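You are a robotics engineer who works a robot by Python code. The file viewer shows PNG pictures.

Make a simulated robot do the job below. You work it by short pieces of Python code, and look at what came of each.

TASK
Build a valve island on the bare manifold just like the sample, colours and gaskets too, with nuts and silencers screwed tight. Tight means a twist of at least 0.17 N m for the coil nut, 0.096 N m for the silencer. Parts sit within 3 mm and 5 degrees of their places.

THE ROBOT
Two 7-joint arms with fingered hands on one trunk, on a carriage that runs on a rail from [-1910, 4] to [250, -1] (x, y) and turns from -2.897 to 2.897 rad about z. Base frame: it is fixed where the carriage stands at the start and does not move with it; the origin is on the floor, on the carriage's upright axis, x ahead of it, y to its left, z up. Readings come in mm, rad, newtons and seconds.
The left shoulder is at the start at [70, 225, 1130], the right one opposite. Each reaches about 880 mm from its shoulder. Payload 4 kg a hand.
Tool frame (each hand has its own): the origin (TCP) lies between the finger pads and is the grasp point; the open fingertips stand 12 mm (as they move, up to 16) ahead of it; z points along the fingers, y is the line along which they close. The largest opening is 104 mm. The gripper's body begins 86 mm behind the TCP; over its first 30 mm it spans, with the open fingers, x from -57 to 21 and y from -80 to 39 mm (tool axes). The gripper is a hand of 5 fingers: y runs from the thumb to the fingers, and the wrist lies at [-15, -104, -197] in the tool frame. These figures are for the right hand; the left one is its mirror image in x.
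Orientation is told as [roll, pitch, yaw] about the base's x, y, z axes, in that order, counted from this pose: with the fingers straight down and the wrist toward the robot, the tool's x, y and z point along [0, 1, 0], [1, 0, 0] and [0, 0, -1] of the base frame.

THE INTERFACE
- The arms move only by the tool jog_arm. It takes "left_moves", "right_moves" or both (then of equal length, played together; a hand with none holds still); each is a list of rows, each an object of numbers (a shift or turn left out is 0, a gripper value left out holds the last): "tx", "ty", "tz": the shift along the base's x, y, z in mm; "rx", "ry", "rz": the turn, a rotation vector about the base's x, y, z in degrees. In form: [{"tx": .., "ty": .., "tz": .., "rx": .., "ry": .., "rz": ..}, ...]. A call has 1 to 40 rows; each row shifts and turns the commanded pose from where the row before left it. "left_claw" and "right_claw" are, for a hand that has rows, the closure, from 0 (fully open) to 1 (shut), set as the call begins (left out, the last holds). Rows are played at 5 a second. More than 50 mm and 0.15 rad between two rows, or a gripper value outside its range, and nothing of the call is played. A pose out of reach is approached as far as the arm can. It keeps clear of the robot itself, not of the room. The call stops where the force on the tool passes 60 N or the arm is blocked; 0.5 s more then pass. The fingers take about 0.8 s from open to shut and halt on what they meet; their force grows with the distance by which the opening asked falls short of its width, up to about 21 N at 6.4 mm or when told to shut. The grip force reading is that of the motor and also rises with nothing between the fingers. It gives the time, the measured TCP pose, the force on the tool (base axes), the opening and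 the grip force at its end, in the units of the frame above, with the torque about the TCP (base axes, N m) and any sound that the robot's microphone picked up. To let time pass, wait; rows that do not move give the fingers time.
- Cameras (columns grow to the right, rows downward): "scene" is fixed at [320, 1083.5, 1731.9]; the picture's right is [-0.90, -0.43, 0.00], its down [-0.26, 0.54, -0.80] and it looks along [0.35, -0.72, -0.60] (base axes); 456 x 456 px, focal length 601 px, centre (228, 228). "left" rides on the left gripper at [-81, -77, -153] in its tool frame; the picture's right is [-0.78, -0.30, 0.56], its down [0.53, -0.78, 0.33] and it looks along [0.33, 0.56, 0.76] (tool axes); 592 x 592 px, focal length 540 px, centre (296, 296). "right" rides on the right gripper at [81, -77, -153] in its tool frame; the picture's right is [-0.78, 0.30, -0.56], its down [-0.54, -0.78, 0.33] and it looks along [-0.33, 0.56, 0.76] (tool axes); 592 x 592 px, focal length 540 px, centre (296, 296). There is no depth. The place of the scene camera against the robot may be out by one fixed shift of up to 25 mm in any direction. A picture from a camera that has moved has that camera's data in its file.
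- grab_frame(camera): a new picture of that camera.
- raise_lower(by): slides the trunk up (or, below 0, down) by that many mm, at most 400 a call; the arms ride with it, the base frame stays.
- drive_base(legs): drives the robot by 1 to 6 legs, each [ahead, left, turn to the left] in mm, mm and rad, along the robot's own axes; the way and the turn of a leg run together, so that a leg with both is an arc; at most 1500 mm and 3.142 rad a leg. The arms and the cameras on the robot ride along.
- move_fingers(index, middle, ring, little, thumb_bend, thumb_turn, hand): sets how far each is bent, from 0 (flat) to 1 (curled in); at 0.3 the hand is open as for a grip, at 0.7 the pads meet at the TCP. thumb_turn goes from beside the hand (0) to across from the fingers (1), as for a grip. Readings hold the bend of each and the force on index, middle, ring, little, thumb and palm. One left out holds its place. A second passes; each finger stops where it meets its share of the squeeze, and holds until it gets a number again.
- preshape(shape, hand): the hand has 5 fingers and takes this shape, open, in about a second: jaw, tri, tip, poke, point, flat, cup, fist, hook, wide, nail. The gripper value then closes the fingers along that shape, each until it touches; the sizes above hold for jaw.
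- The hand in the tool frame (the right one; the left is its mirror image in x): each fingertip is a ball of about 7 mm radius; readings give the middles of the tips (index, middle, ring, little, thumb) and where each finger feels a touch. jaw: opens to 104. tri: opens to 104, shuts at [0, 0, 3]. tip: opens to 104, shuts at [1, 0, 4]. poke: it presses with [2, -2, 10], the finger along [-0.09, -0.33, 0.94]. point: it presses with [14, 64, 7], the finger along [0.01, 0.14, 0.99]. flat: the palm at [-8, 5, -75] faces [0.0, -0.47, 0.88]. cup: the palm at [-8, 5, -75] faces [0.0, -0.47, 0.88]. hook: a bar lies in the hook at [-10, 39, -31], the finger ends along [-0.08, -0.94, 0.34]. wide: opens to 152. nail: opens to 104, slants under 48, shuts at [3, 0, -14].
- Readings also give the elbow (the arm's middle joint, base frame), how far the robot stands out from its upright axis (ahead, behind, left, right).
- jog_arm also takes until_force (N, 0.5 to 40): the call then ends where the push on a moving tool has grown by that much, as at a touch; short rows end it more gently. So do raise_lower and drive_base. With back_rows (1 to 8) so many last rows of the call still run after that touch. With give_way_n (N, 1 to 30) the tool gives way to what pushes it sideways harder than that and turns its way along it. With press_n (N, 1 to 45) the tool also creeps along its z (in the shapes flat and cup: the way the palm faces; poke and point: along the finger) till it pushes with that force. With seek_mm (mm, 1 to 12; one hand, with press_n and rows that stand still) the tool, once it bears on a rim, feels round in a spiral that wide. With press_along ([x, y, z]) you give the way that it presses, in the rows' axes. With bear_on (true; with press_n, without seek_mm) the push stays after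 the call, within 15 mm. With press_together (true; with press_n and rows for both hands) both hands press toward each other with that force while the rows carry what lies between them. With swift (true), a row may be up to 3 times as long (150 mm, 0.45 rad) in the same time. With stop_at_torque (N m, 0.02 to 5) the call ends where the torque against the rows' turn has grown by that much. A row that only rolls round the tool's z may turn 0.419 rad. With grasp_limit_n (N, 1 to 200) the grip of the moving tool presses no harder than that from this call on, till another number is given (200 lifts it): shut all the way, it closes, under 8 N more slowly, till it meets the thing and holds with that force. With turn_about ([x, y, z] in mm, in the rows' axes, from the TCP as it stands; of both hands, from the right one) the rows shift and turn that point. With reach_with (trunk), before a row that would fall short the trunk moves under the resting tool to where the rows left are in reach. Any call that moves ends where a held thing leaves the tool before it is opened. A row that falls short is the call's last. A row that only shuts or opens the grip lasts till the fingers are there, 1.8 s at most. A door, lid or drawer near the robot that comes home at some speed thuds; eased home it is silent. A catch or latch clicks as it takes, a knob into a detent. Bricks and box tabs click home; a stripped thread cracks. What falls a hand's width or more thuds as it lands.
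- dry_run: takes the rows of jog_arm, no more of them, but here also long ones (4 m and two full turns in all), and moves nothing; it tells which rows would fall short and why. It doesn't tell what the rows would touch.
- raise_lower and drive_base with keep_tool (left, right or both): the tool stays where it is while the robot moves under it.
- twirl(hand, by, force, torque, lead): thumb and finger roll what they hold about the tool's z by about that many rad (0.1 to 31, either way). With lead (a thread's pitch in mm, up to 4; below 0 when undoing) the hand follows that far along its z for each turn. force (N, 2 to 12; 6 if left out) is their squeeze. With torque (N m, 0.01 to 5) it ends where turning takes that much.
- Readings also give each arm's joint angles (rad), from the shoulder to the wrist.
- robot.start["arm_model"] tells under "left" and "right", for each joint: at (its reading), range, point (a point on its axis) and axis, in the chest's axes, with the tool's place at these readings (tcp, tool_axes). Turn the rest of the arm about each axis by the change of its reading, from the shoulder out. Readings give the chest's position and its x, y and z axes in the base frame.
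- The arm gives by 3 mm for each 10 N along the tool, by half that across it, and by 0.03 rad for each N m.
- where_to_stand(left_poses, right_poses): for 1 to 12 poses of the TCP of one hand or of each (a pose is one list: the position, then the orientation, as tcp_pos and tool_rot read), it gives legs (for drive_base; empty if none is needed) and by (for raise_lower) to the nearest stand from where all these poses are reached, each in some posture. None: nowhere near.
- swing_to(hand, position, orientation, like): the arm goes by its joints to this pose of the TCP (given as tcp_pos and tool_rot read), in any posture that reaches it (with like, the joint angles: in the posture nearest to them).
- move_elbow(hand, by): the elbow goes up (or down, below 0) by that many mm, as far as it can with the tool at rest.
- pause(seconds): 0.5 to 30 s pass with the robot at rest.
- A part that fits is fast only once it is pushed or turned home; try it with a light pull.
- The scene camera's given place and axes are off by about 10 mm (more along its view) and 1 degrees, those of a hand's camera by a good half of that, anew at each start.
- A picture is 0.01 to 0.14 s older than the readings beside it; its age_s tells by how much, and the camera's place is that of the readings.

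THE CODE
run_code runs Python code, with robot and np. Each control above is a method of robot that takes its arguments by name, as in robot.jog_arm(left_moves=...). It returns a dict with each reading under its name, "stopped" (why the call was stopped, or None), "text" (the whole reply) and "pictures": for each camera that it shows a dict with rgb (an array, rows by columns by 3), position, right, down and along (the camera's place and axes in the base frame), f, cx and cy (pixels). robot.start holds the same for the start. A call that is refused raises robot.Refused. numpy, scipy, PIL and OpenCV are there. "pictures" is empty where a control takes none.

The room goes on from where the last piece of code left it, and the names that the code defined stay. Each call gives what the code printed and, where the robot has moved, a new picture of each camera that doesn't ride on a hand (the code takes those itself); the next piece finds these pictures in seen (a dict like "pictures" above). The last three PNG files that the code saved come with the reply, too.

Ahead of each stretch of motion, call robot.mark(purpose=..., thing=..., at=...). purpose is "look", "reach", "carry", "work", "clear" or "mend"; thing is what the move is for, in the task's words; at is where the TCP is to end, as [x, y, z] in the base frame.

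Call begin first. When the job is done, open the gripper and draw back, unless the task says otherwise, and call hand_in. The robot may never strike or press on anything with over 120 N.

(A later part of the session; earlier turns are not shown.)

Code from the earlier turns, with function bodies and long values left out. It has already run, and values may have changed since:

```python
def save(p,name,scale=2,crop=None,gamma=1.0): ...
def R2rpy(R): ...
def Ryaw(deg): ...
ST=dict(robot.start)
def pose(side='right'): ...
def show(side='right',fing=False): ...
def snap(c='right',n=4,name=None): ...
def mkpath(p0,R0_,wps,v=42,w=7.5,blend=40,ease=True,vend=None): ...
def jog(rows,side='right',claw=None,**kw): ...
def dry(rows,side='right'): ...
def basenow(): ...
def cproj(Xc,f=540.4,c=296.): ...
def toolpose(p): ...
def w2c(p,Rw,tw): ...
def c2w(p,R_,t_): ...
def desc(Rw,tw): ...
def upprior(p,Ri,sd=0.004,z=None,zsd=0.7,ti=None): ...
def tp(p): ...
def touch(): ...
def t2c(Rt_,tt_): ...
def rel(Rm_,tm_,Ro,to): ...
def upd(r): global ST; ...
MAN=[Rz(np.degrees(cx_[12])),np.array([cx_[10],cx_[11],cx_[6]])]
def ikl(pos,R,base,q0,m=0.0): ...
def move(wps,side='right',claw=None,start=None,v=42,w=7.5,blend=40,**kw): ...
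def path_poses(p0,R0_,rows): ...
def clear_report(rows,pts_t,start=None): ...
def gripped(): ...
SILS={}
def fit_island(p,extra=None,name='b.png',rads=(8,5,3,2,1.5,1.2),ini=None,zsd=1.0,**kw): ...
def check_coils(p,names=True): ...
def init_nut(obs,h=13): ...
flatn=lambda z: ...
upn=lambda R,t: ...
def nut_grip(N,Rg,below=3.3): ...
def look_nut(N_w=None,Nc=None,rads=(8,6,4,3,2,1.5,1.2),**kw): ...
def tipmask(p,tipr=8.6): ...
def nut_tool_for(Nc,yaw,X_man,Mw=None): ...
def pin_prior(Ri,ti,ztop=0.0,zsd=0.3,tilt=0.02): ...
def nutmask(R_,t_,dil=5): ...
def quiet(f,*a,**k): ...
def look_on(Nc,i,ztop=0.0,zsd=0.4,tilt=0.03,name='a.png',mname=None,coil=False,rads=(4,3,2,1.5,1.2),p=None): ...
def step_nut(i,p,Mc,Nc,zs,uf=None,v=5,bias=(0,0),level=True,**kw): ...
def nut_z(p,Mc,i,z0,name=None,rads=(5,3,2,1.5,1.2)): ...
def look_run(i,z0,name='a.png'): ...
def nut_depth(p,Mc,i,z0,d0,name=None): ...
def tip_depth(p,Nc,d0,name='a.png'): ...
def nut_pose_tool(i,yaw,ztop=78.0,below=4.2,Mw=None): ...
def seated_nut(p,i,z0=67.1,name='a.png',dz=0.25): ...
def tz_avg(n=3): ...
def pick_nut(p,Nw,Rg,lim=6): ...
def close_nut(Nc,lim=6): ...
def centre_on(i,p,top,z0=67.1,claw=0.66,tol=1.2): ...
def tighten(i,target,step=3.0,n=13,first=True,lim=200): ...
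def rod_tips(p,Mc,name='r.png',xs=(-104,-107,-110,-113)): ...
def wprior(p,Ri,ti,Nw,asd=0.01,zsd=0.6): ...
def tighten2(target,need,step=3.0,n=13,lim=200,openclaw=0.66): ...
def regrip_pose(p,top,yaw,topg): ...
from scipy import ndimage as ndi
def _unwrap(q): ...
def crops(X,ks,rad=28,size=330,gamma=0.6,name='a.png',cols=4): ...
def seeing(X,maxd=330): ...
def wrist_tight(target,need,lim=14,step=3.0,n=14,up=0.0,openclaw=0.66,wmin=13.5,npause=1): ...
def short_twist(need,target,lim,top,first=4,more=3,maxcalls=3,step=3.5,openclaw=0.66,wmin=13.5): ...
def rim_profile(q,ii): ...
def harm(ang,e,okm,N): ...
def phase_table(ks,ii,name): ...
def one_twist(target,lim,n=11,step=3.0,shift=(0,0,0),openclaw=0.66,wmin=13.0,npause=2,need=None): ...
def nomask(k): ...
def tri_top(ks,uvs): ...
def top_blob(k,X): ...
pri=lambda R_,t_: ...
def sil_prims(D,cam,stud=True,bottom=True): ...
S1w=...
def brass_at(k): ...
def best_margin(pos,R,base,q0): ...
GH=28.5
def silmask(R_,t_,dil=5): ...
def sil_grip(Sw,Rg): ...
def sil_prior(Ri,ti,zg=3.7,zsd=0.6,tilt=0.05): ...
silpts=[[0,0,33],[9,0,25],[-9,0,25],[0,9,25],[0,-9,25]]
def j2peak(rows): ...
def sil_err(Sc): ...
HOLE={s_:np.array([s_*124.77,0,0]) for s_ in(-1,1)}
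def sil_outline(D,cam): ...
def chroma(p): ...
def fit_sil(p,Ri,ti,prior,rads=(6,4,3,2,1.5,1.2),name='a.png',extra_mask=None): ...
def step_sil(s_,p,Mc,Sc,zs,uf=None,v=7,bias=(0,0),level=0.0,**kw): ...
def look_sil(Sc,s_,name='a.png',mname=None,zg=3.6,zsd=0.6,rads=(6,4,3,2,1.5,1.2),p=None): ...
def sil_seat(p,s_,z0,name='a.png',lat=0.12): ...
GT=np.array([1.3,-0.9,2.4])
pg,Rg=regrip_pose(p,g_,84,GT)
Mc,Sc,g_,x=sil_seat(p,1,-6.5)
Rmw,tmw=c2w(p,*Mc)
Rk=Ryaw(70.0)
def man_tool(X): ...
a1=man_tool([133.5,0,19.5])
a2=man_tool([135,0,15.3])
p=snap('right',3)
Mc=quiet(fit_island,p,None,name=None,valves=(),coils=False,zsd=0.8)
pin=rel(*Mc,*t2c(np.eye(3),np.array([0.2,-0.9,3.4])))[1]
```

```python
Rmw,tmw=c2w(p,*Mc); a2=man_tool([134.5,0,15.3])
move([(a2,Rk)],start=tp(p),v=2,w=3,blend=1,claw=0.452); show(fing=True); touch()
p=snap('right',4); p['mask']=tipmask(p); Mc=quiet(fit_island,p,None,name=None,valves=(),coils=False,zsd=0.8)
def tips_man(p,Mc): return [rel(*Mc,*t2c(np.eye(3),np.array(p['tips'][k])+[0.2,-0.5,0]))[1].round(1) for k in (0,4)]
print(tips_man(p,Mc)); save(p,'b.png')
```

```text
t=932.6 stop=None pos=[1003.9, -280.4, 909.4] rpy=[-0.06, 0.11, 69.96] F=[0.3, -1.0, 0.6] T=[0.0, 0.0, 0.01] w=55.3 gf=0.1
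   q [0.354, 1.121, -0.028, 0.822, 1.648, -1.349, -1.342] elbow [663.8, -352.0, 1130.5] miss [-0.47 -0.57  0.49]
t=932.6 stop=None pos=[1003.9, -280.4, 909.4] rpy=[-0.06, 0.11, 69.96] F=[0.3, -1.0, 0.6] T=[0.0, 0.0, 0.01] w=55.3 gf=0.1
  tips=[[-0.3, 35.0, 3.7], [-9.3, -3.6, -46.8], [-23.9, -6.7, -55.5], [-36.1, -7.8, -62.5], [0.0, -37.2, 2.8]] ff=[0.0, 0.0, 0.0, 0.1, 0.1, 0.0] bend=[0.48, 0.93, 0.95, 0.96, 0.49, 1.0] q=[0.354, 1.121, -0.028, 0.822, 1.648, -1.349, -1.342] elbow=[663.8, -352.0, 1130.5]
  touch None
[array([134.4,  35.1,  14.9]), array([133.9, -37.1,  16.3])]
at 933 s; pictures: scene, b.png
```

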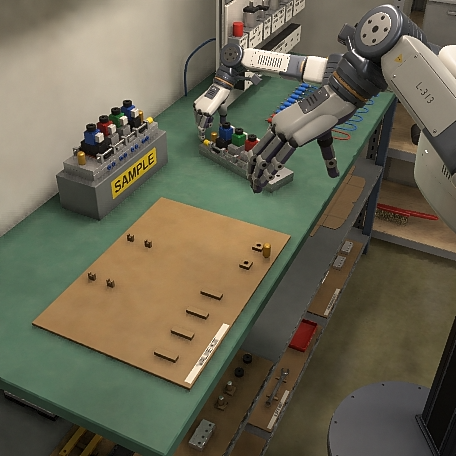

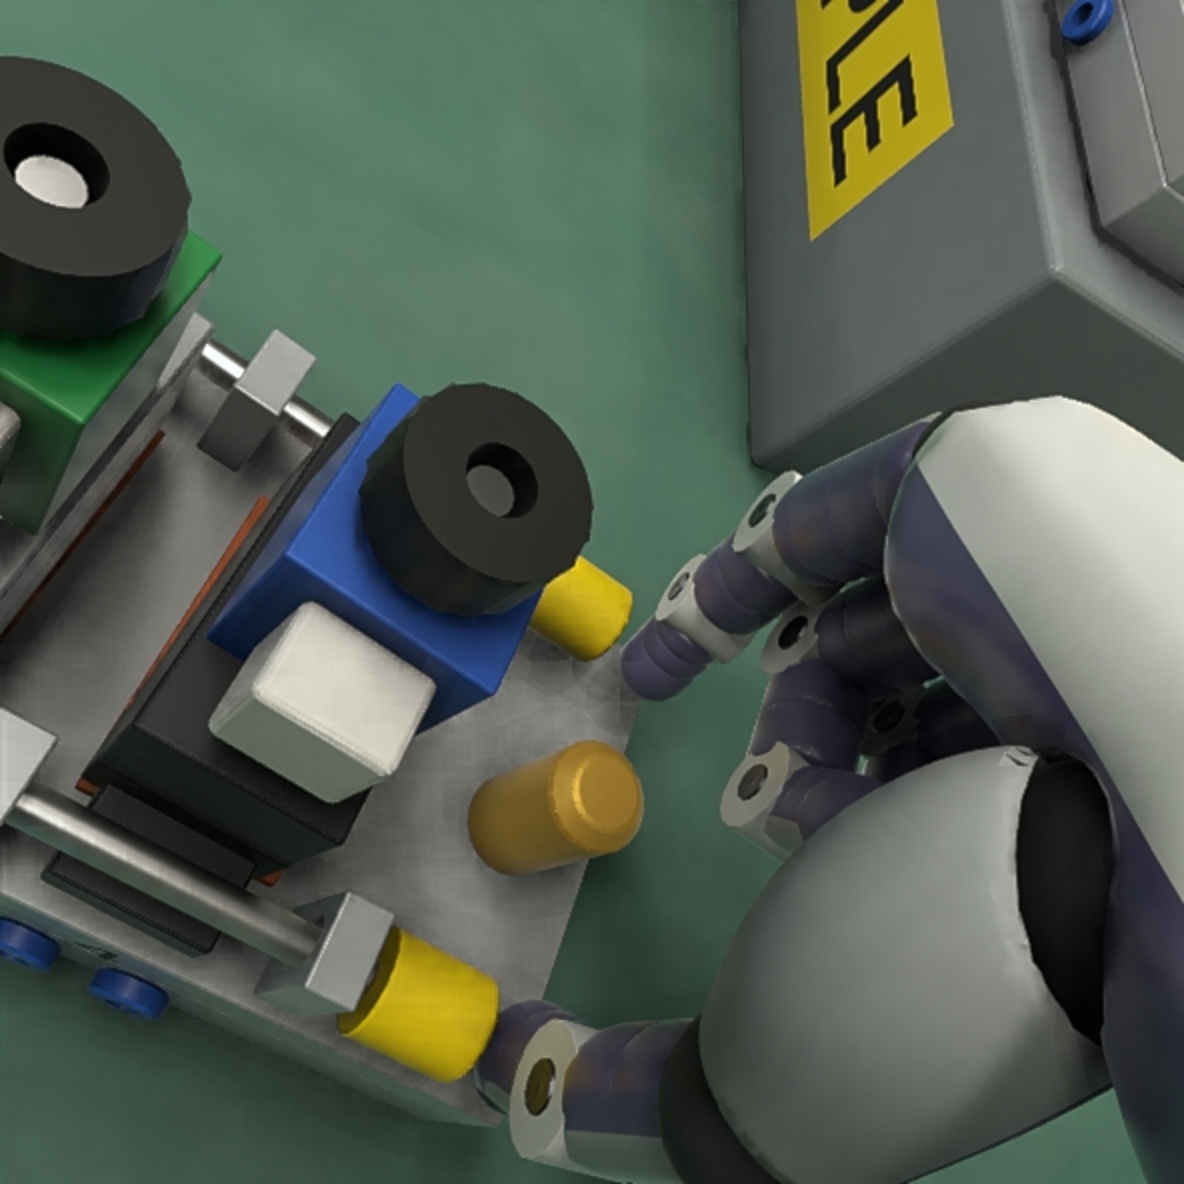

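```python
def knob_gap(p,Mc,Y=-36,name='k.png'):
    # ends of the knob along its top line, from the yellow colour
    xs=np.arange(100,130,0.1); cm=-Mc[0].T@Mc[1]; out=[]
    a=np.clip(p['rgb'],1,255); yl=(np.sqrt(a[...,0])+np.sqrt(a[...,1]))/2-np.sqrt(a[...,2])
    X=np.c_[xs,0*xs+Y,0*xs+14.5+7.7]; uv=cproj(X@Mc[0].T+Mc[1])-0.5; f_=ndi.map_coordinates(yl,[uv[:,1],uv[:,0]],order=1); on=xs[f_>f_.max()*0.5]
    return on.min().round(1),on.max().round(1)
print('front knob before',knob_gap(p,Mc),'back',knob_gap(p,Mc,36))
Rmw,tmw=c2w(p,*Mc); u=-Rmw[:,0]; u[2]=0
robot.mark(purpose='work',thing='tie rod knobs',at=[float(v) for v in pose()[0]+u*8])
rows=[dict(tx=float(u[0]*s_),ty=float(u[1]*s_)) for s_ in [1.5,1.2]+[0.6]*13]
r=jog(rows,until_force=3.5); show(fing=True); touch()
p=snap('right',4); p['mask']=tipmask(p); Mc=quiet(fit_island,p,None,name=None,valves=(),coils=False,zsd=0.8); print(desc(*c2w(p,*Mc)))
print(tips_man(p,Mc)); print('front knob after',knob_gap(p,Mc),'back',knob_gap(p,Mc,36)); save(p,'b.png')
```

```text
front knob before (np.float64(104.9), np.float64(123.9)) back (np.float64(107.7), np.float64(121.9))
t=935.3 stop=stopped in row 11 (right hand): the force on the tool changed by as much as was asked; the commanded pose now lies on the row's line, as far along as the tool got pos=[997.8, -279.6, 910.2] rpy=[-0.17, 0.06, 70.02] F=[3.9, -0.9, -0.4] T=[0.01, 0.02, 0.11] w=58.6 gf=0.0
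  tips=[[-0.3, 35.0, 3.7], [-9.3, -3.6, -46.8], [-23.9, -6.7, -55.5], [-36.1, -7.8, -62.5], [-1.9, -37.3, 3.1]] ff=[0.6, 0.0, 0.0, 0.0, 2.5, 0.1] bend=[0.48, 0.93, 0.95, 0.96, 0.46, 1.0] q=[0.284, 1.133, 0.007, 0.878, 1.67, -1.335, -1.319] elbow=[655.8, -362.1, 1129.6]
  touch [[4.9, 38.0, -0.5], None, None, None, [6.6, -37.7, 0.7]]
pos=[877.71, -235.04, 890.66] yaw=-20.00 up=[-0.18, -0.29]
[array([127.9,  33.8,  15.7]), array([129.6, -38.5,  16.9])]
front knob after (np.float64(103.9), np.float64(121.2)) back (np.float64(110.7), np.float64(119.6))
at 935 s; pictures: scene, b.png
```

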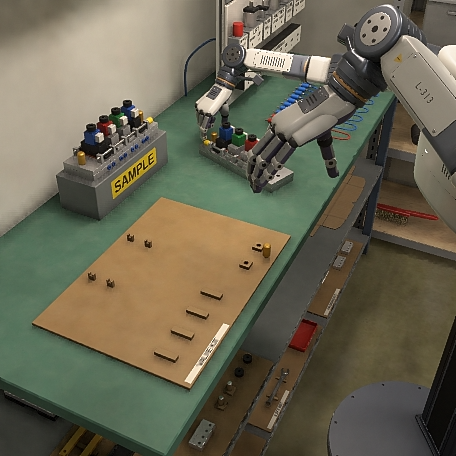

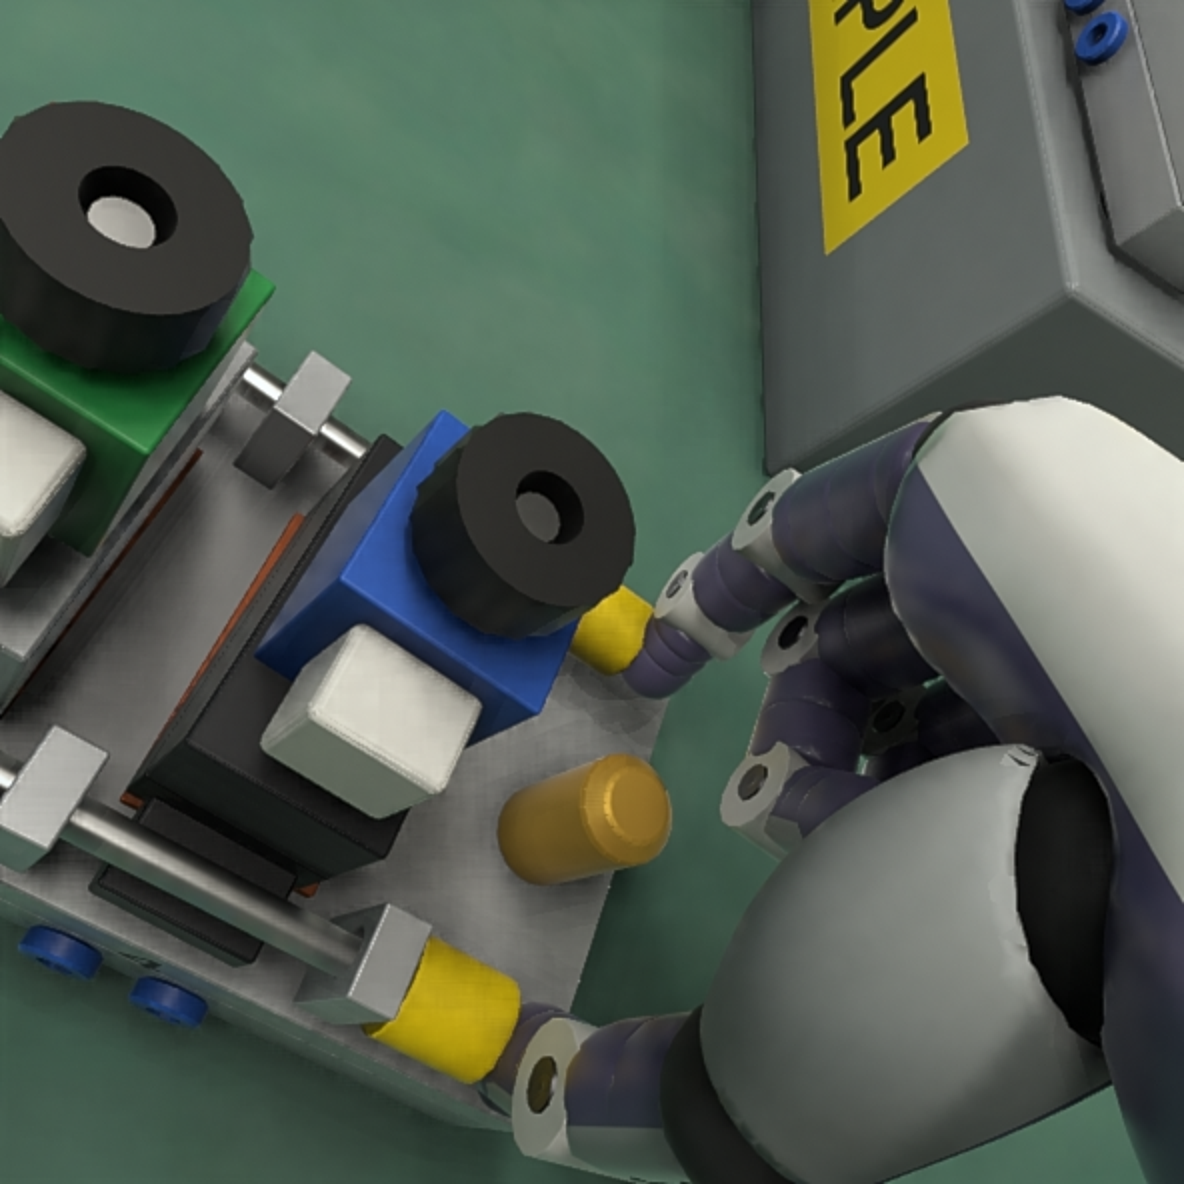

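```python
def sim_path(P,R,q,base,wps_,show_every=3,**kw):
    rows=mkpath(P,R,wps_,v=42,w=7.5,blend=25); out=[]
    for k,(P_,R_) in enumerate(path_poses(P,R,rows)):
        q,e,el=ikl(P_,R_,base,q); out.append(q)
        if k%show_every==0 or k==len(rows)-1: print('  ',P_.round(),np.degrees(R2rpy(R_))[2].round(),q.round(2),e,el.round())
    return P_,R_,q
b=list(basenow()); b[2]+=100
P0,R0_=pose(); q=np.array(ST['right_joint angles']); P1=P0-u*4+[0,0,100]
Rg=Ryaw(30); pre=sil_grip((np.eye(3),S1w[1]-[0,0,1.0]),Rg)+[0,0,46]; print(pre)
for qs in (q,):
    P_,R_,q1=sim_path(P1,R0_,qs,b,[(np.array([880,-100,1005.]),Ryaw(50)),(pre+[18,-16,14],Rg),(pre,Rg)])
    print('carry')
    Xt=MAN[0]@np.array([-124.8,0,22+32])+MAN[1]
    sim_path(pre-[0,0,46],Rg,q1,b,[(pre-[0,0,6],Rg),(np.array([735,-40,985.]),Ryaw(-40)),(Xt+[-6,4,35],Ryaw(-90)),(Xt,Ryaw(-90))],show_every=2)
```

```text
[666.95 110.52 946.61]
   [ 989. -263. 1010.] 68.0 [ 0.17  1.14  0.06  1.    1.68 -1.27 -1.21] 0.0 [ 644. -372. 1227.]
   [ 922. -163. 1007.] 57.0 [-0.24  1.09  0.26  1.6   1.43 -1.01 -0.56] 0.0 [ 591. -402. 1210.]
   [848. -69. 998.] 47.0 [-0.24  0.94  0.15  1.98  0.93 -1.05  0.05] 0.0 [ 568. -386. 1166.]
   [765.  15. 979.] 38.0 [-0.15  0.68 -0.09  2.21  0.43 -1.28  0.41] 0.0 [ 535. -329. 1097.]
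   [681.  98. 957.] 30.0 [-0.1   0.37 -0.41  2.25 -0.07 -1.47  0.62] 0.0 [ 486. -246. 1042.]
   [667. 111. 947.] 30.0 [-0.11  0.33 -0.46  2.23 -0.13 -1.45  0.64] 0.0 [ 476. -237. 1038.]
carry
   [667. 111. 924.] 30.0 [-0.13  0.34 -0.46  2.17 -0.15 -1.38  0.66] 0.0 [ 470. -243. 1039.]
   [678.  85. 948.] 18.0 [-0.15  0.29 -0.4   2.25 -0.24 -1.52  0.75] 0.0 [ 458. -235. 1035.]
   [693.  54. 957.] 4.0 [-0.17  0.24 -0.33  2.27 -0.35 -1.63  0.86] 0.0 [ 443. -225. 1032.]
   [707.  22. 967.] -11.0 [-0.16  0.18 -0.26  2.28 -0.44 -1.75  0.96] 0.0 [ 435. -211. 1028.]
   [721. -10. 976.] -26.0 [-0.13  0.14 -0.17  2.27 -0.52 -1.86  1.05] 0.0 [ 436. -193. 1025.]
   [735. -42. 985.] -41.0 [-0.08  0.1  -0.08  2.24 -0.59 -1.97  1.13] 0.0 [ 443. -176. 1024.]
   [741. -85. 983.] -55.0 [-0.07  0.04  0.07  2.22 -0.67 -2.01  1.18] 0.0 [ 435. -159. 1022.]
   [ 747. -129.  982.] -70.0 [-0.02 -0.05  0.26  2.18 -0.78 -2.01  1.18] 0.0 [ 433. -126. 1022.]
   [ 753. -172.  981.] -85.0 [ 0.07 -0.11  0.45  2.12 -0.87 -2.01  1.21] 0.0 [ 448.  -98. 1025.]
   [ 761. -192.  945.] -90.0 [ 0.07 -0.11  0.52  2.01 -0.84 -1.93  1.32] 0.0 [ 447. -100. 1025.]
at 935 s; pictures: none, as the robot has not moved
```

```python
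robot.mark(purpose='clear',thing='tie rod knobs',at=[float(v) for v in P1])
r=jog([dict(tx=float(-u[0]*2.5),ty=float(-u[1]*2.5))]*2); show(); touch()
p=snap('right',4); p['mask']=tipmask(p); Mc=quiet(fit_island,p,None,name=None,valves=(),coils=False,zsd=0.8); print('front knob',knob_gap(p,Mc),'back',knob_gap(p,Mc,36))
r=upd(robot.raise_lower(by=100)); show(); print(basenow(),ST['left_tcp_pos'])
p=snap('right',4); p['mask']=tipmask(p); save(p,'b.png'); Mc=check_coils(p,names=False); print('front knob',knob_gap(p,Mc),'back',knob_gap(p,Mc,36))
P0,R0_=pose(); wps=[(np.array([880,-100,1008.]),Ryaw(50)),(pre+[18,-16,14],Rg),(pre,Rg)]
rows=mkpath(P0,R0_,wps,v=42,w=7.5,blend=25); print(dry(rows,'right')['text'][:200]); clear_report(rows,[[0,36,11],[0,-37,11],[0,44,4],[0,-45,4]])
```

```text
t=936.2 stop=None pos=[1001.1, -281.0, 909.9] rpy=[-0.29, 0.11, 69.67] F=[0.7, -0.5, -0.5] T=[-0.04, -0.05, 0.05] w=58.0 gf=0.0
  touch [None, None, None, None, [9.3, -37.0, 0.7]]
front knob (np.float64(103.9), np.float64(121.5)) back (np.float64(108.5), np.float64(121.1))
t=938.1 stop=None pos=[1001.3, -280.9, 1009.0] rpy=[-0.23, 0.06, 69.61] F=[-0.3, 1.1, 0.1] T=[-0.04, -0.01, 0.02] w=57.8 gf=0.1
(243.9, np.float64(35.08542745383008), 1363.1) [528.9, 385.7, 1380.7]
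  view 265 n 77 / 80 med 0.139 inl 0.95
 island pos=[878.08, -235.09, 890.58] yaw=-20.15 up=[-0.16, 0.1] [0.05 0.08 0.23] [0.12 0.08 0.04]
 coil 0 not visible 0
 coil 1 not visible 0
 coil 2 green pos=[25.05, 2.02, 34.72] yaw=-88.47 up=[-0.16, 0.08] n 23 inl 0.78 sdyaw 0.25
 coil 3 blue pos=[75.42, -0.3, 34.73] yaw=-91.75 up=[0.7, -0.32] n 79 inl 0.77 sdyaw 0.09
front knob (np.float64(104.1), np.float64(121.5)) back (np.float64(104.1), np.float64(121.5))
every row is in reach
right fingertips at the last pose, as now bent (base frame): [[699.0, 128.0, 943.0], [668.0, 101.0, 994.0], [674.0, 86.0, 1003.0], [678.0, 76.0, 1009.0], [635.0, 92.0, 944.0]]
[ 989. -263. 1009.] [ 0.16  1.14  0.07  1.01  1.68 -1.26 -1.21] 0.0 [ 643. -372. 1226.] held: sample 96 man 50 zmin 998 | hand: sample 81 man 143 | arm: man 259
[ 967. -229. 1009.] [-0.04  1.13  0.18  1.25  1.64 -1.16 -0.99] 0.0 [ 619. -389. 1220.] held: sample 100 man 32 zmin 998 | hand: sample 67 man 138 | arm: man 248
[ 944. -196. 1009.] [-0.17  1.11  0.25  1.44  1.55 -1.08 -0.78] 0.0 [ 602. -398. 1215.] held: sample 117 man 36 zmin 998 | hand: sample 71 man 139 | arm: man 243
[ 922. -162. 1008.] [-0.24  1.09  0.27  1.61  1.42 -1.02 -0.56] 0.0 [ 591. -402. 1209.] held: sample 137 man 51 zmin 997 | hand: sample 91 man 142 | arm: man 240
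[ 899. -129. 1008.] [-0.26  1.06  0.25  1.75  1.27 -1.   -0.33] 0.0 [ 583. -401. 1200.] held: sample 157 man 70 zmin 997 | hand: sample 113 man 142 | arm: man 239
[ 876.  -96. 1007.] [-0.24  1.01  0.2   1.88  1.1  -1.02 -0.12] 0.0 [ 578. -395. 1186.] held: sample 178 man 86 zmin 996 | hand: sample 136 man 144 | arm: man 236
[ 848.  -69. 1000.] [-0.24  0.94  0.15  1.99  0.93 -1.06  0.05] 0.0 [ 568. -386. 1167.] held: sample 204 man 93 zmin 989 | hand: sample 164 man 142 | arm: man 233
[821. -41. 994.] [-0.21  0.86  0.09  2.08  0.76 -1.12  0.2 ] 0.0 [ 558. -372. 1145.] held: sample 231 man 106 zmin 983 | hand: sample 192 man 144 | arm: man 234
[793. -13. 987.] [-0.18  0.78  0.01  2.16  0.6  -1.2   0.32] 0.0 [ 547. -353. 1121.] held: sample 257 man 133 zmin 976 | hand: sample 220 man 158 | arm: man 241
[765.  15. 980.] [-0.15  0.68 -0.09  2.21  0.43 -1.28  0.41] 0.0 [ 535. -329. 1097.] held: sample 284 man 166 zmin 969 | hand: sample 249 man 182 | arm: man 252
[736.  43. 973.] [-0.13  0.57 -0.19  2.25  0.26 -1.36  0.49] 0.0 [ 520. -302. 1075.] held: sample 311 man 203 zmin 962 | hand: sample 278 man 206 | arm: man 267
[708.  71. 966.] [-0.11  0.47 -0.3   2.26  0.09 -1.42  0.56] 0.0 [ 504. -273. 1056.] held: sample 337 man 241 zmin 955 | hand: sample 307 man 230 | arm: man 282
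[681.  98. 957.] [-0.1   0.37 -0.41  2.25 -0.07 -1.47  0.62] 0.0 [ 485. -246. 1043.] held: sample 364 man 278 zmin 946 | hand: sample 336 man 252 | arm: man 297
[667. 111. 947.] [-0.11  0.33 -0.46  2.23 -0.13 -1.45  0.64] 0.0 [ 475. -237. 1039.] held: sample 378 man 296 zmin 936 | hand: sample 350 man 263 | arm: man 306
at 938 s; pictures: scene, b.png
```

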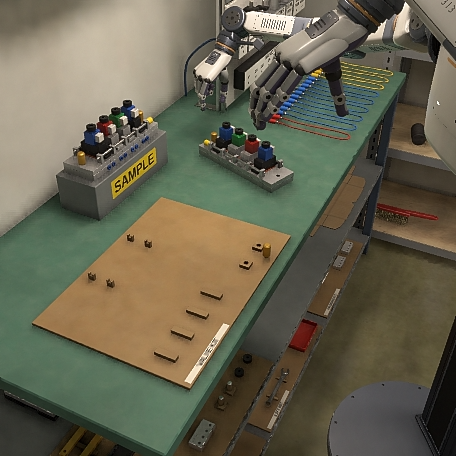

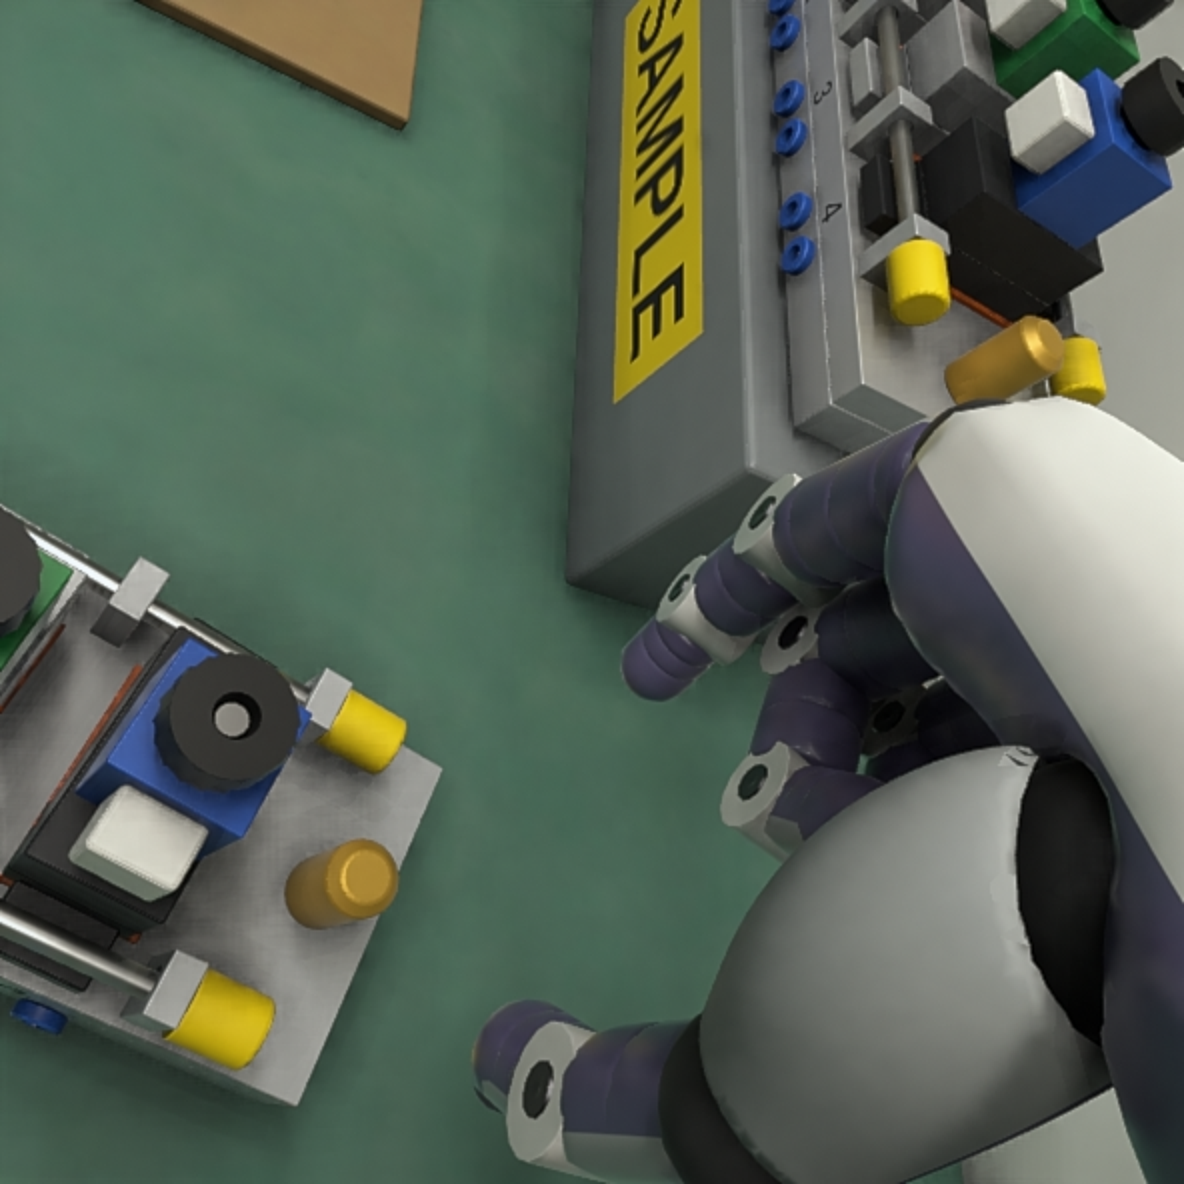

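```python
robot.mark(purpose='reach',thing='silencer',at=[float(v) for v in pre])
move(wps,v=42,w=7.5,blend=25,claw=0.66)
p=snap('right',5); p['mask']=tipmask(p,7.9); save(p,'b.png',gamma=0.8)
Ri,ti=w2c(p,np.eye(3),S1w[1])
Sc=fit_sil(p,Ri,ti,upprior(p,Ri,0.004,z=868.8,zsd=0.8,ti=ti),rads=(14,10,8,6,4,3,2,1.5,1.2)); Sw=c2w(p,*Sc)
```

```text
t=941.4 stop=None pos=[665.8, 112.3, 948.1] rpy=[-0.11, 0.06, 30.08] F=[0.0, -1.0, 0.3] T=[-0.02, 0.0, 0.02] w=37.0 gf=0.0
   q [-0.042, 0.415, -0.539, 2.225, -0.099, -1.477, 0.747] elbow [505.5, -244.4, 1048.5] miss [-1.15  1.78  1.49]
  view 266 n 66 / 66 med 0.136 inl 0.97
 sil pos=[665.12, 110.01, 869.08] yaw=0.00 up=[-0.11, 0.23] [0.16 0.08 0.38] [0.14 0.18]
   tool pos=[-1.41, -2.72, 79.86] xaxis=[-0.502, 0.865, -0.002] zaxis=[0.004, -0.0, -1.0] grip point in tool [-1.31 -2.73 51.36]
at 941 s; pictures: scene, b.png, a.png
```

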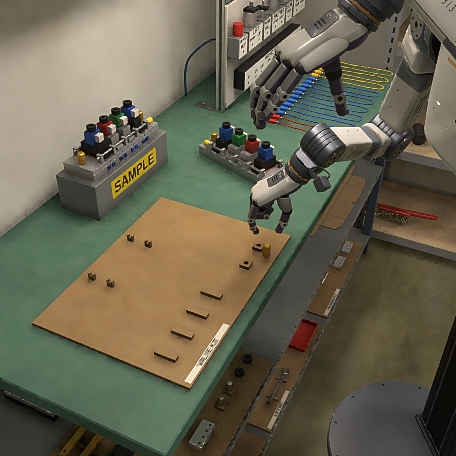

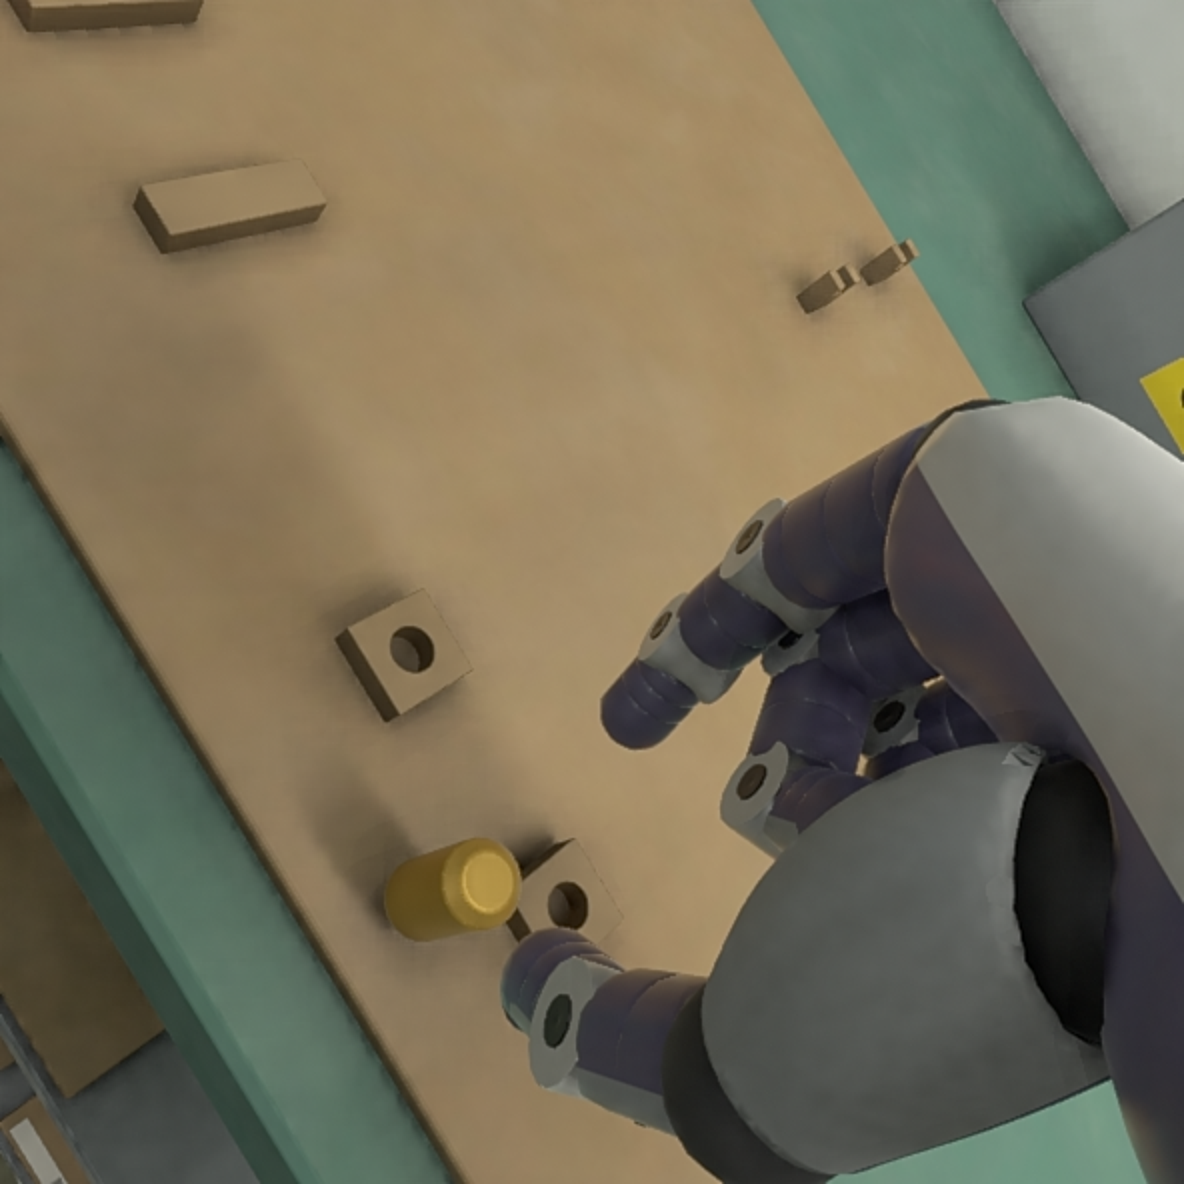

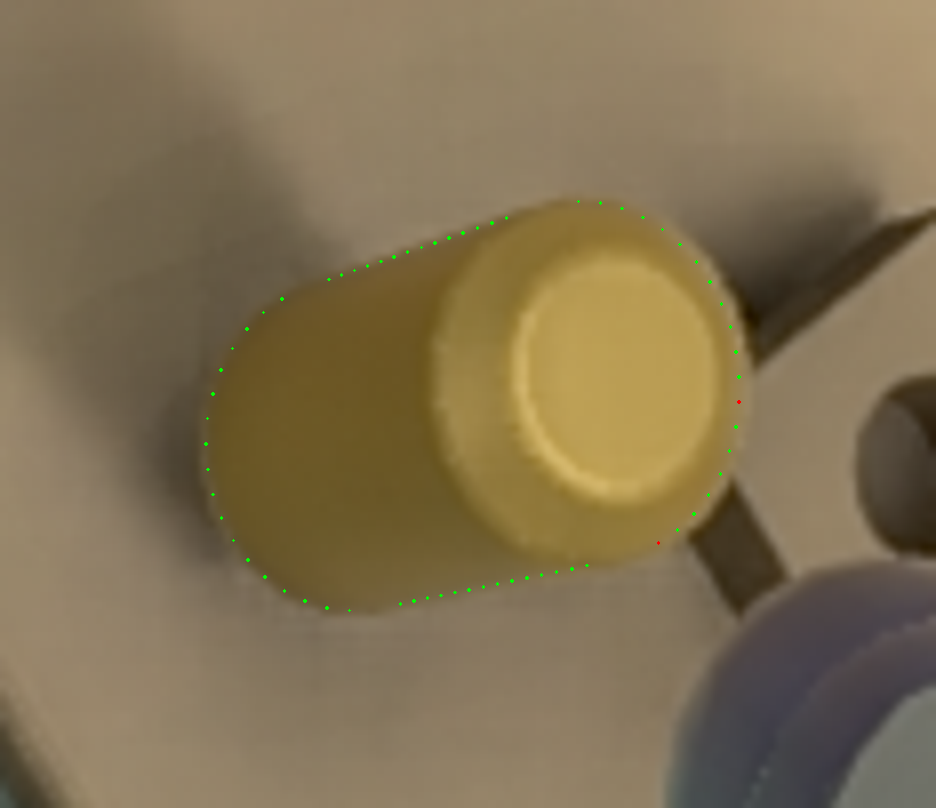

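```python
GT=np.array([0.4,-0.7,3.7])
tg=Sw[1]+[0,0,GH]-Rg@GT; robot.mark(purpose='reach',thing='silencer',at=[float(v) for v in tg])
move([(tg+[0,0,24],Rg),(tg+[0,0,0.5],None)],start=tp(p),v=16,blend=10); touch()
def look_standing(Sw):
    p=snap('right',5); p['mask']=tipmask(p,7.9); Ri,ti=w2c(p,np.eye(3),Sw[1])
    Sc=fit_sil(p,Ri,ti,upprior(p,Ri,0.004,z=869.0,zsd=1.0,ti=ti),rads=(12,8,6,4,3,2,1.5,1.2)); print('  error',sil_err(Sc).round(2)); return p,Sc
p,Sc=look_standing(Sw)
e_=sil_err(Sc)
if abs(e_[0])>0.9 or abs(e_[1])>1.1 or abs(e_[2])>1.2:
    Sw=c2w(p,*Sc); d=toolpose(p)[0]@e_*0.8
    r=jog([dict(tx=float(d[0]),ty=float(d[1]),tz=float(d[2])),{}],claw=0.70); show(); touch()
    p,Sc=look_standing(Sw)
```

```text
t=942.7 stop=None pos=[665.3, 108.7, 900.2] rpy=[-0.11, 0.11, 30.19] F=[0.2, -0.8, 1.0] T=[0.01, 0.01, 0.01] w=37.0 gf=0.1
   q [-0.103, 0.424, -0.548, 2.115, -0.14, -1.316, 0.78] elbow [492.6, -260.1, 1049.1] miss [-0.62 -1.32 -1.58]
  touch None
  view 267 n 66 / 66 med 0.158 inl 0.97
 sil pos=[664.85, 110.59, 868.79] yaw=0.00 up=[-0.04, 0.09] [0.14 0.06 0.26] [0.13 0.19]
   tool pos=[2.69, 0.34, 31.09] xaxis=[-0.502, 0.865, -0.002] zaxis=[0.001, -0.002, -1.0] grip point in tool [2.72 0.29 2.59]
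  error [ 2.32  0.99 -1.11]
t=943.6 stop=None pos=[665.2, 109.6, 900.8] rpy=[-0.11, 0.11, 30.19] F=[0.3, 0.1, 0.4] T=[-0.02, -0.02, -0.02] w=28.8 gf=0.0
  touch None
  view 268 n 66 / 66 med 0.182 inl 0.89
 sil pos=[665.56, 109.71, 868.93] yaw=-0.00 up=[-0.09, 0.03] [0.16 0.07 0.27] [0.13 0.19]
   tool pos=[0.35, 0.43, 32.22] xaxis=[-0.502, 0.865, -0.003] zaxis=[0.0, -0.003, -1.0] grip point in tool [0.35 0.34 3.72]
  error [-0.05  1.04  0.02]
at 944 s; pictures: scene, a.png
```

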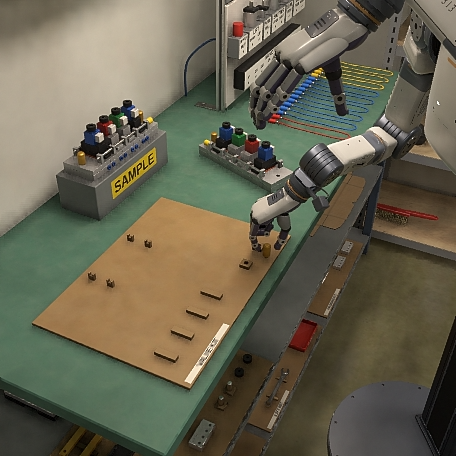

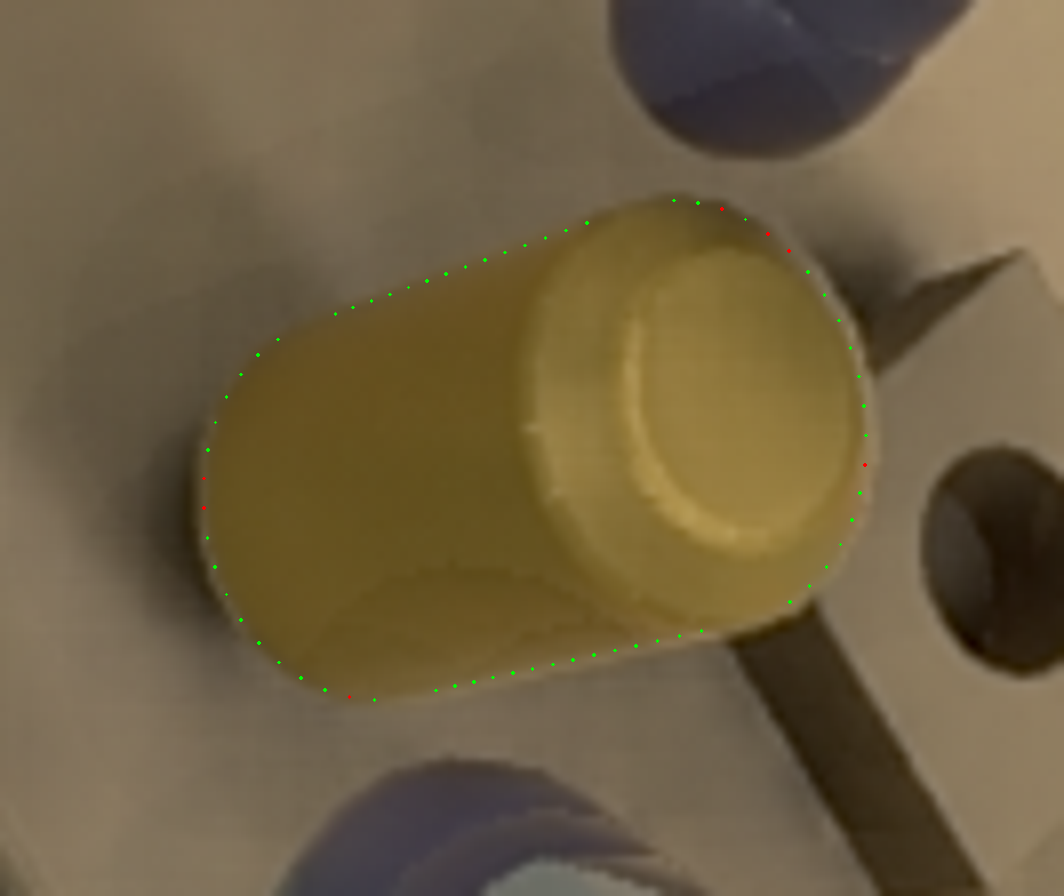

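```python
r=jog([{}]*3,claw=1.0,grasp_limit_n=6); show(fing=True); touch(); assert gripped()
p=snap('right',5); p['mask']=tipmask(p,7.9); Sc=fit_sil(p,*Sc,sil_prior(*Sc,zg=3.7),rads=(8,6,4,3,2,1.5,1.2))
P0,R0_=pose(); b=basenow()
for yw in (-85,-92):
    pt,Rt=nut_tool_for(Sc,yw,HOLE[-1]+[0,0,24]); print(yw,pt)
    wps=[(P0+[0,0,38],R0_),(np.array([728,-30,962.]),Ryaw(-38)),(pt+[-8,22,8],Ryaw(yw+4)),(pt,Rt)]
    rows=mkpath(P0,R0_,wps,v=42,w=7.5,blend=22); print(len(rows),dry(rows,'right')['text'].split('\n')[0])
clear_report(rows,silpts)
```

```text
t=945.6 stop=None pos=[665.2, 109.5, 900.7] rpy=[-0.11, 0.11, 30.19] F=[-0.4, -0.1, 0.4] T=[0.0, -0.03, 0.02] w=12.2 gf=6.0
  tips=[[0.9, 13.3, 4.1], [-8.6, -3.7, -56.6], [-25.5, -5.0, -63.2], [-36.2, -7.5, -69.4], [0.5, -15.7, 3.2]] ff=[6.0, 0.0, 0.0, 0.0, 6.0, 0.1] bend=[0.65, 0.99, 1.0, 1.0, 0.65, 1.0] q=[-0.101, 0.419, -0.55, 2.115, -0.145, -1.321, 0.78] elbow=[493.4, -258.4, 1049.0]
  touch [[0.4, 7.7, 4.3], None, None, None, [0.7, -9.9, 2.2]]
  view 269 n 51 / 66 med 0.18 inl 0.94
 sil pos=[665.16, 109.42, 868.93] yaw=-0.02 up=[-1.97, -1.45] [0.22 0.08 0.47] [0.23 0.43]
   tool pos=[0.34, -0.02, 32.12] xaxis=[-0.502, 0.864, -0.036] zaxis=[-0.006, -0.045, -0.999] grip point in tool [ 0.18 -1.3   3.65]
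-85 [ 760.32 -191.61  947.2 ]
18 every row is in reach
-92 [ 760.31 -191.56  947.2 ]
18 every row is in reach
[665. 109. 927.] [-0.08  0.42 -0.54  2.18 -0.12 -1.4   0.76] 0.0 [ 498. -255. 1048.] held: sample 410 man 287 zmin 894 | hand: sample 351 man 257 | arm: man 290
[670.  98. 941.] [-0.09  0.4  -0.51  2.22 -0.16 -1.48  0.8 ] 0.0 [ 493. -253. 1046.] held: sample 405 man 275 zmin 908 | hand: sample 349 man 244 | arm: man 294
[677.  83. 943.] [-0.11  0.38 -0.47  2.24 -0.21 -1.53  0.87] 0.0 [ 483. -251. 1044.] held: sample 397 man 258 zmin 910 | hand: sample 347 man 223 | arm: man 300
[684.  68. 946.] [-0.13  0.35 -0.44  2.24 -0.27 -1.59  0.93] 0.0 [ 474. -248. 1042.] held: sample 390 man 242 zmin 913 | hand: sample 345 man 203 | arm: man 306
[691.  52. 948.] [-0.14  0.33 -0.4   2.25 -0.32 -1.65  0.99] 0.0 [ 466. -243. 1039.] held: sample 383 man 225 zmin 915 | hand: sample 345 man 186 | arm: man 310
[698.  37. 951.] [-0.15  0.3  -0.37  2.25 -0.36 -1.7   1.05] 0.0 [ 460. -238. 1037.] held: sample 376 man 209 zmin 918 | hand: sample 338 man 170 | arm: man 314
[705.  22. 953.] [-0.15  0.27 -0.33  2.24 -0.4  -1.76  1.1 ] 0.0 [ 455. -231. 1035.] held: sample 370 man 193 zmin 920 | hand: sample 329 man 156 | arm: man 316
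[712.   6. 956.] [-0.14  0.25 -0.28  2.24 -0.44 -1.82  1.15] 0.0 [ 452. -224. 1033.] held: sample 363 man 177 zmin 923 | hand: sample 322 man 145 | arm: man 316
[719.  -9. 958.] [-0.13  0.22 -0.24  2.23 -0.47 -1.87  1.2 ] 0.0 [ 451. -216. 1031.] held: sample 357 man 159 zmin 925 | hand: sample 314 man 137 | arm: man 315
[726. -25. 961.] [-0.12  0.2  -0.19  2.21 -0.5  -1.93  1.25] 0.0 [ 451. -207. 1029.] held: sample 350 man 142 zmin 928 | hand: sample 308 man 131 | arm: man 310
[730. -44. 961.] [-0.11  0.18 -0.14  2.2  -0.53 -1.97  1.29] 0.0 [ 449. -203. 1028.] held: sample 346 man 122 zmin 928 | hand: sample 305 man 126 | arm: man 305
[734. -64. 960.] [-0.11  0.17 -0.08  2.18 -0.54 -2.    1.34] 0.0 [ 447. -200. 1028.] held: sample 342 man 102 zmin 927 | hand: sample 303 man 121 | arm: man 297
[738. -85. 959.] [-0.11  0.1   0.02  2.17 -0.61 -2.01  1.33] 0.0 [ 436. -181. 1025.] held: sample 338 man 83 zmin 926 | hand: sample 303 man 115 | arm: man 291
[ 741. -106.  958.] [-0.09  0.04  0.12  2.14 -0.67 -2.01  1.33] 0.0 [ 430. -162. 1023.] held: sample 334 man 66 zmin 925 | hand: sample 291 man 107 | arm: man 282
[ 745. -127.  957.] [-0.06 -0.01  0.22  2.12 -0.72 -2.01  1.33] 0.0 [ 430. -144. 1023.] held: sample 329 man 53 zmin 924 | hand: sample 273 man 93 | arm: man 270
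[ 749. -148.  956.] [-0.02 -0.05  0.32  2.09 -0.77 -2.01  1.34] 0.0 [ 434. -126. 1023.] held: sample 326 man 40 zmin 923 | hand: sample 255 man 86 | arm: man 255
[ 753. -170.  955.] [ 0.03 -0.08  0.42  2.05 -0.81 -2.01  1.36] 0.0 [ 443. -112. 1024.] held: sample 321 man 28 zmin 922 | hand: sample 239 man 82 | arm: man 239
[ 760. -192.  947.] [ 0.05 -0.06  0.49  2.   -0.79 -2.    1.39] 0.0 [ 453. -116. 1024.] held: sample 315 man 13 zmin 914 | hand: sample 224 man 78 | arm: man 218
at 946 s; pictures: scene, a.png
```

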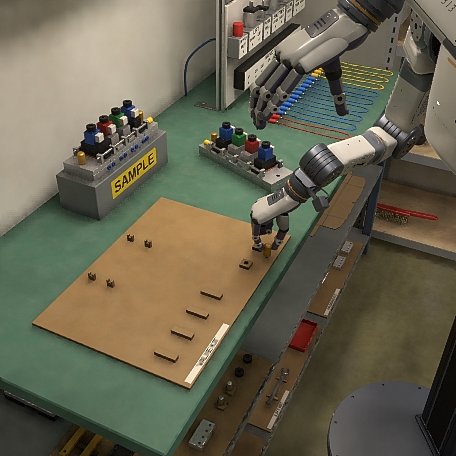

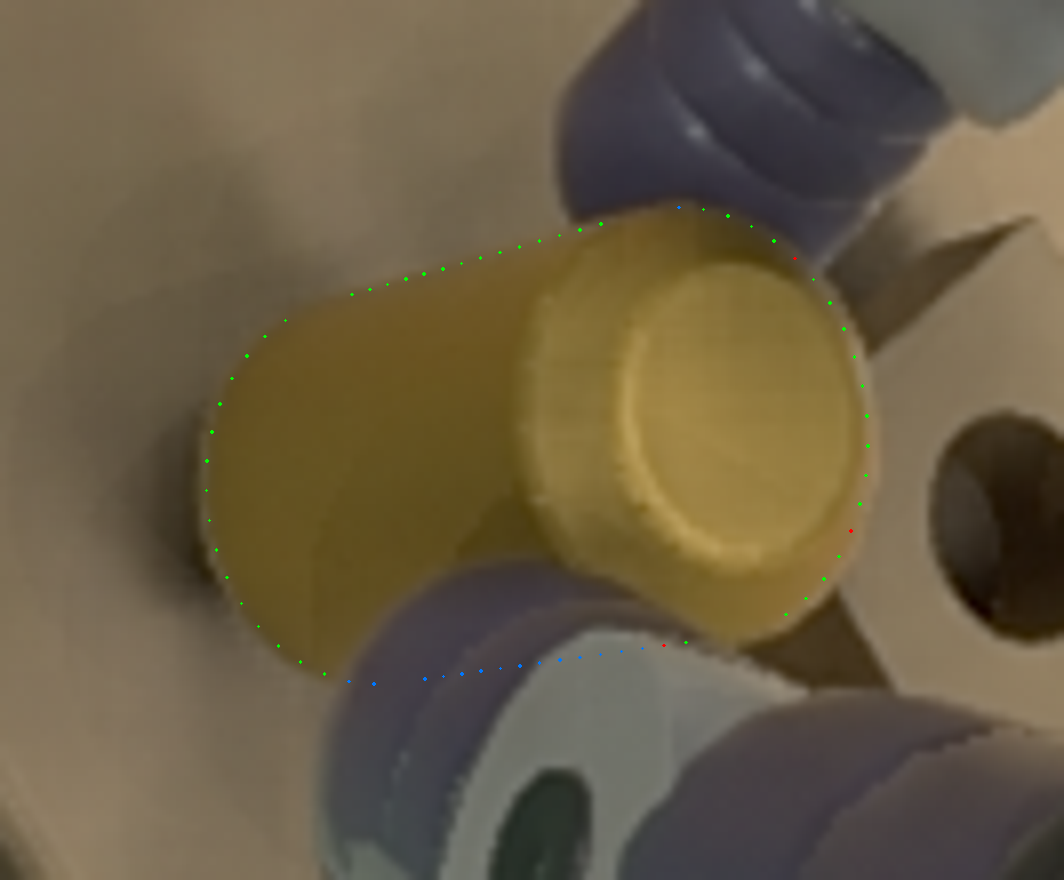

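```python
pt,Rt=nut_tool_for(Sc,-88,HOLE[-1]+[0,0,24])
wps=[(P0+[0,0,38],R0_),(np.array([728,-30,960.]),Ryaw(-36)),(pt+[-8,22,7],Ryaw(-84)),(pt,Rt)]
rows=mkpath(P0,R0_,wps,v=42,w=7.5,blend=22)
d_=dry(rows+[{'tz':-16}]*2+[{'rz':-7}]*5,'right')['text'].split('\n')[0]; print(d_); assert d_.startswith('every')
robot.mark(purpose='carry',thing='silencer',at=[float(v) for v in pt])
move(wps,v=42,w=7.5,blend=22); touch()
p,Sc,Mc=look_sil(Sc,-1,mname='b.png'); save(p,'c.png')
```

```text
every row is in reach
t=949.7 stop=None pos=[763.0, -194.2, 947.1] rpy=[-0.06, 0.23, -87.95] F=[1.0, 0.6, 0.0] T=[0.01, -0.02, 0.06] w=10.0 gf=5.6
   q [0.014, -0.012, 0.452, 2.016, -0.731, -1.998, 1.374] elbow [451.3, -134.2, 1022.7] miss [ 2.68 -2.61 -0.1 ]
  touch [[-0.1, 8.9, 4.8], None, None, None, [1.2, -9.6, 3.1]]
  view 270 n 51 / 66 med 0.051 inl 0.92
 sil pos=[762.03, -192.88, 915.41] yaw=-118.13 up=[0.29, -1.67] [0.17 0.08 0.46] [0.21 0.44]
   tool pos=[-0.13, -1.22, 32.41] xaxis=[-0.502, 0.865, 0.02] zaxis=[0.003, 0.025, -1.0] grip point in tool [-0.05 -0.52  3.92]
 manifold pos=[877.86, -234.33, 890.57] yaw=-20.07 up=[0.26, 0.27]
 silencer in manifold pos=[-123.08, -0.97, 24.52] yaw=-98.06 up=[0.7, -1.81] off hole [ 1.69 -0.97 24.52]
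at 950 s; pictures: scene, a.png, b.png, c.png
```

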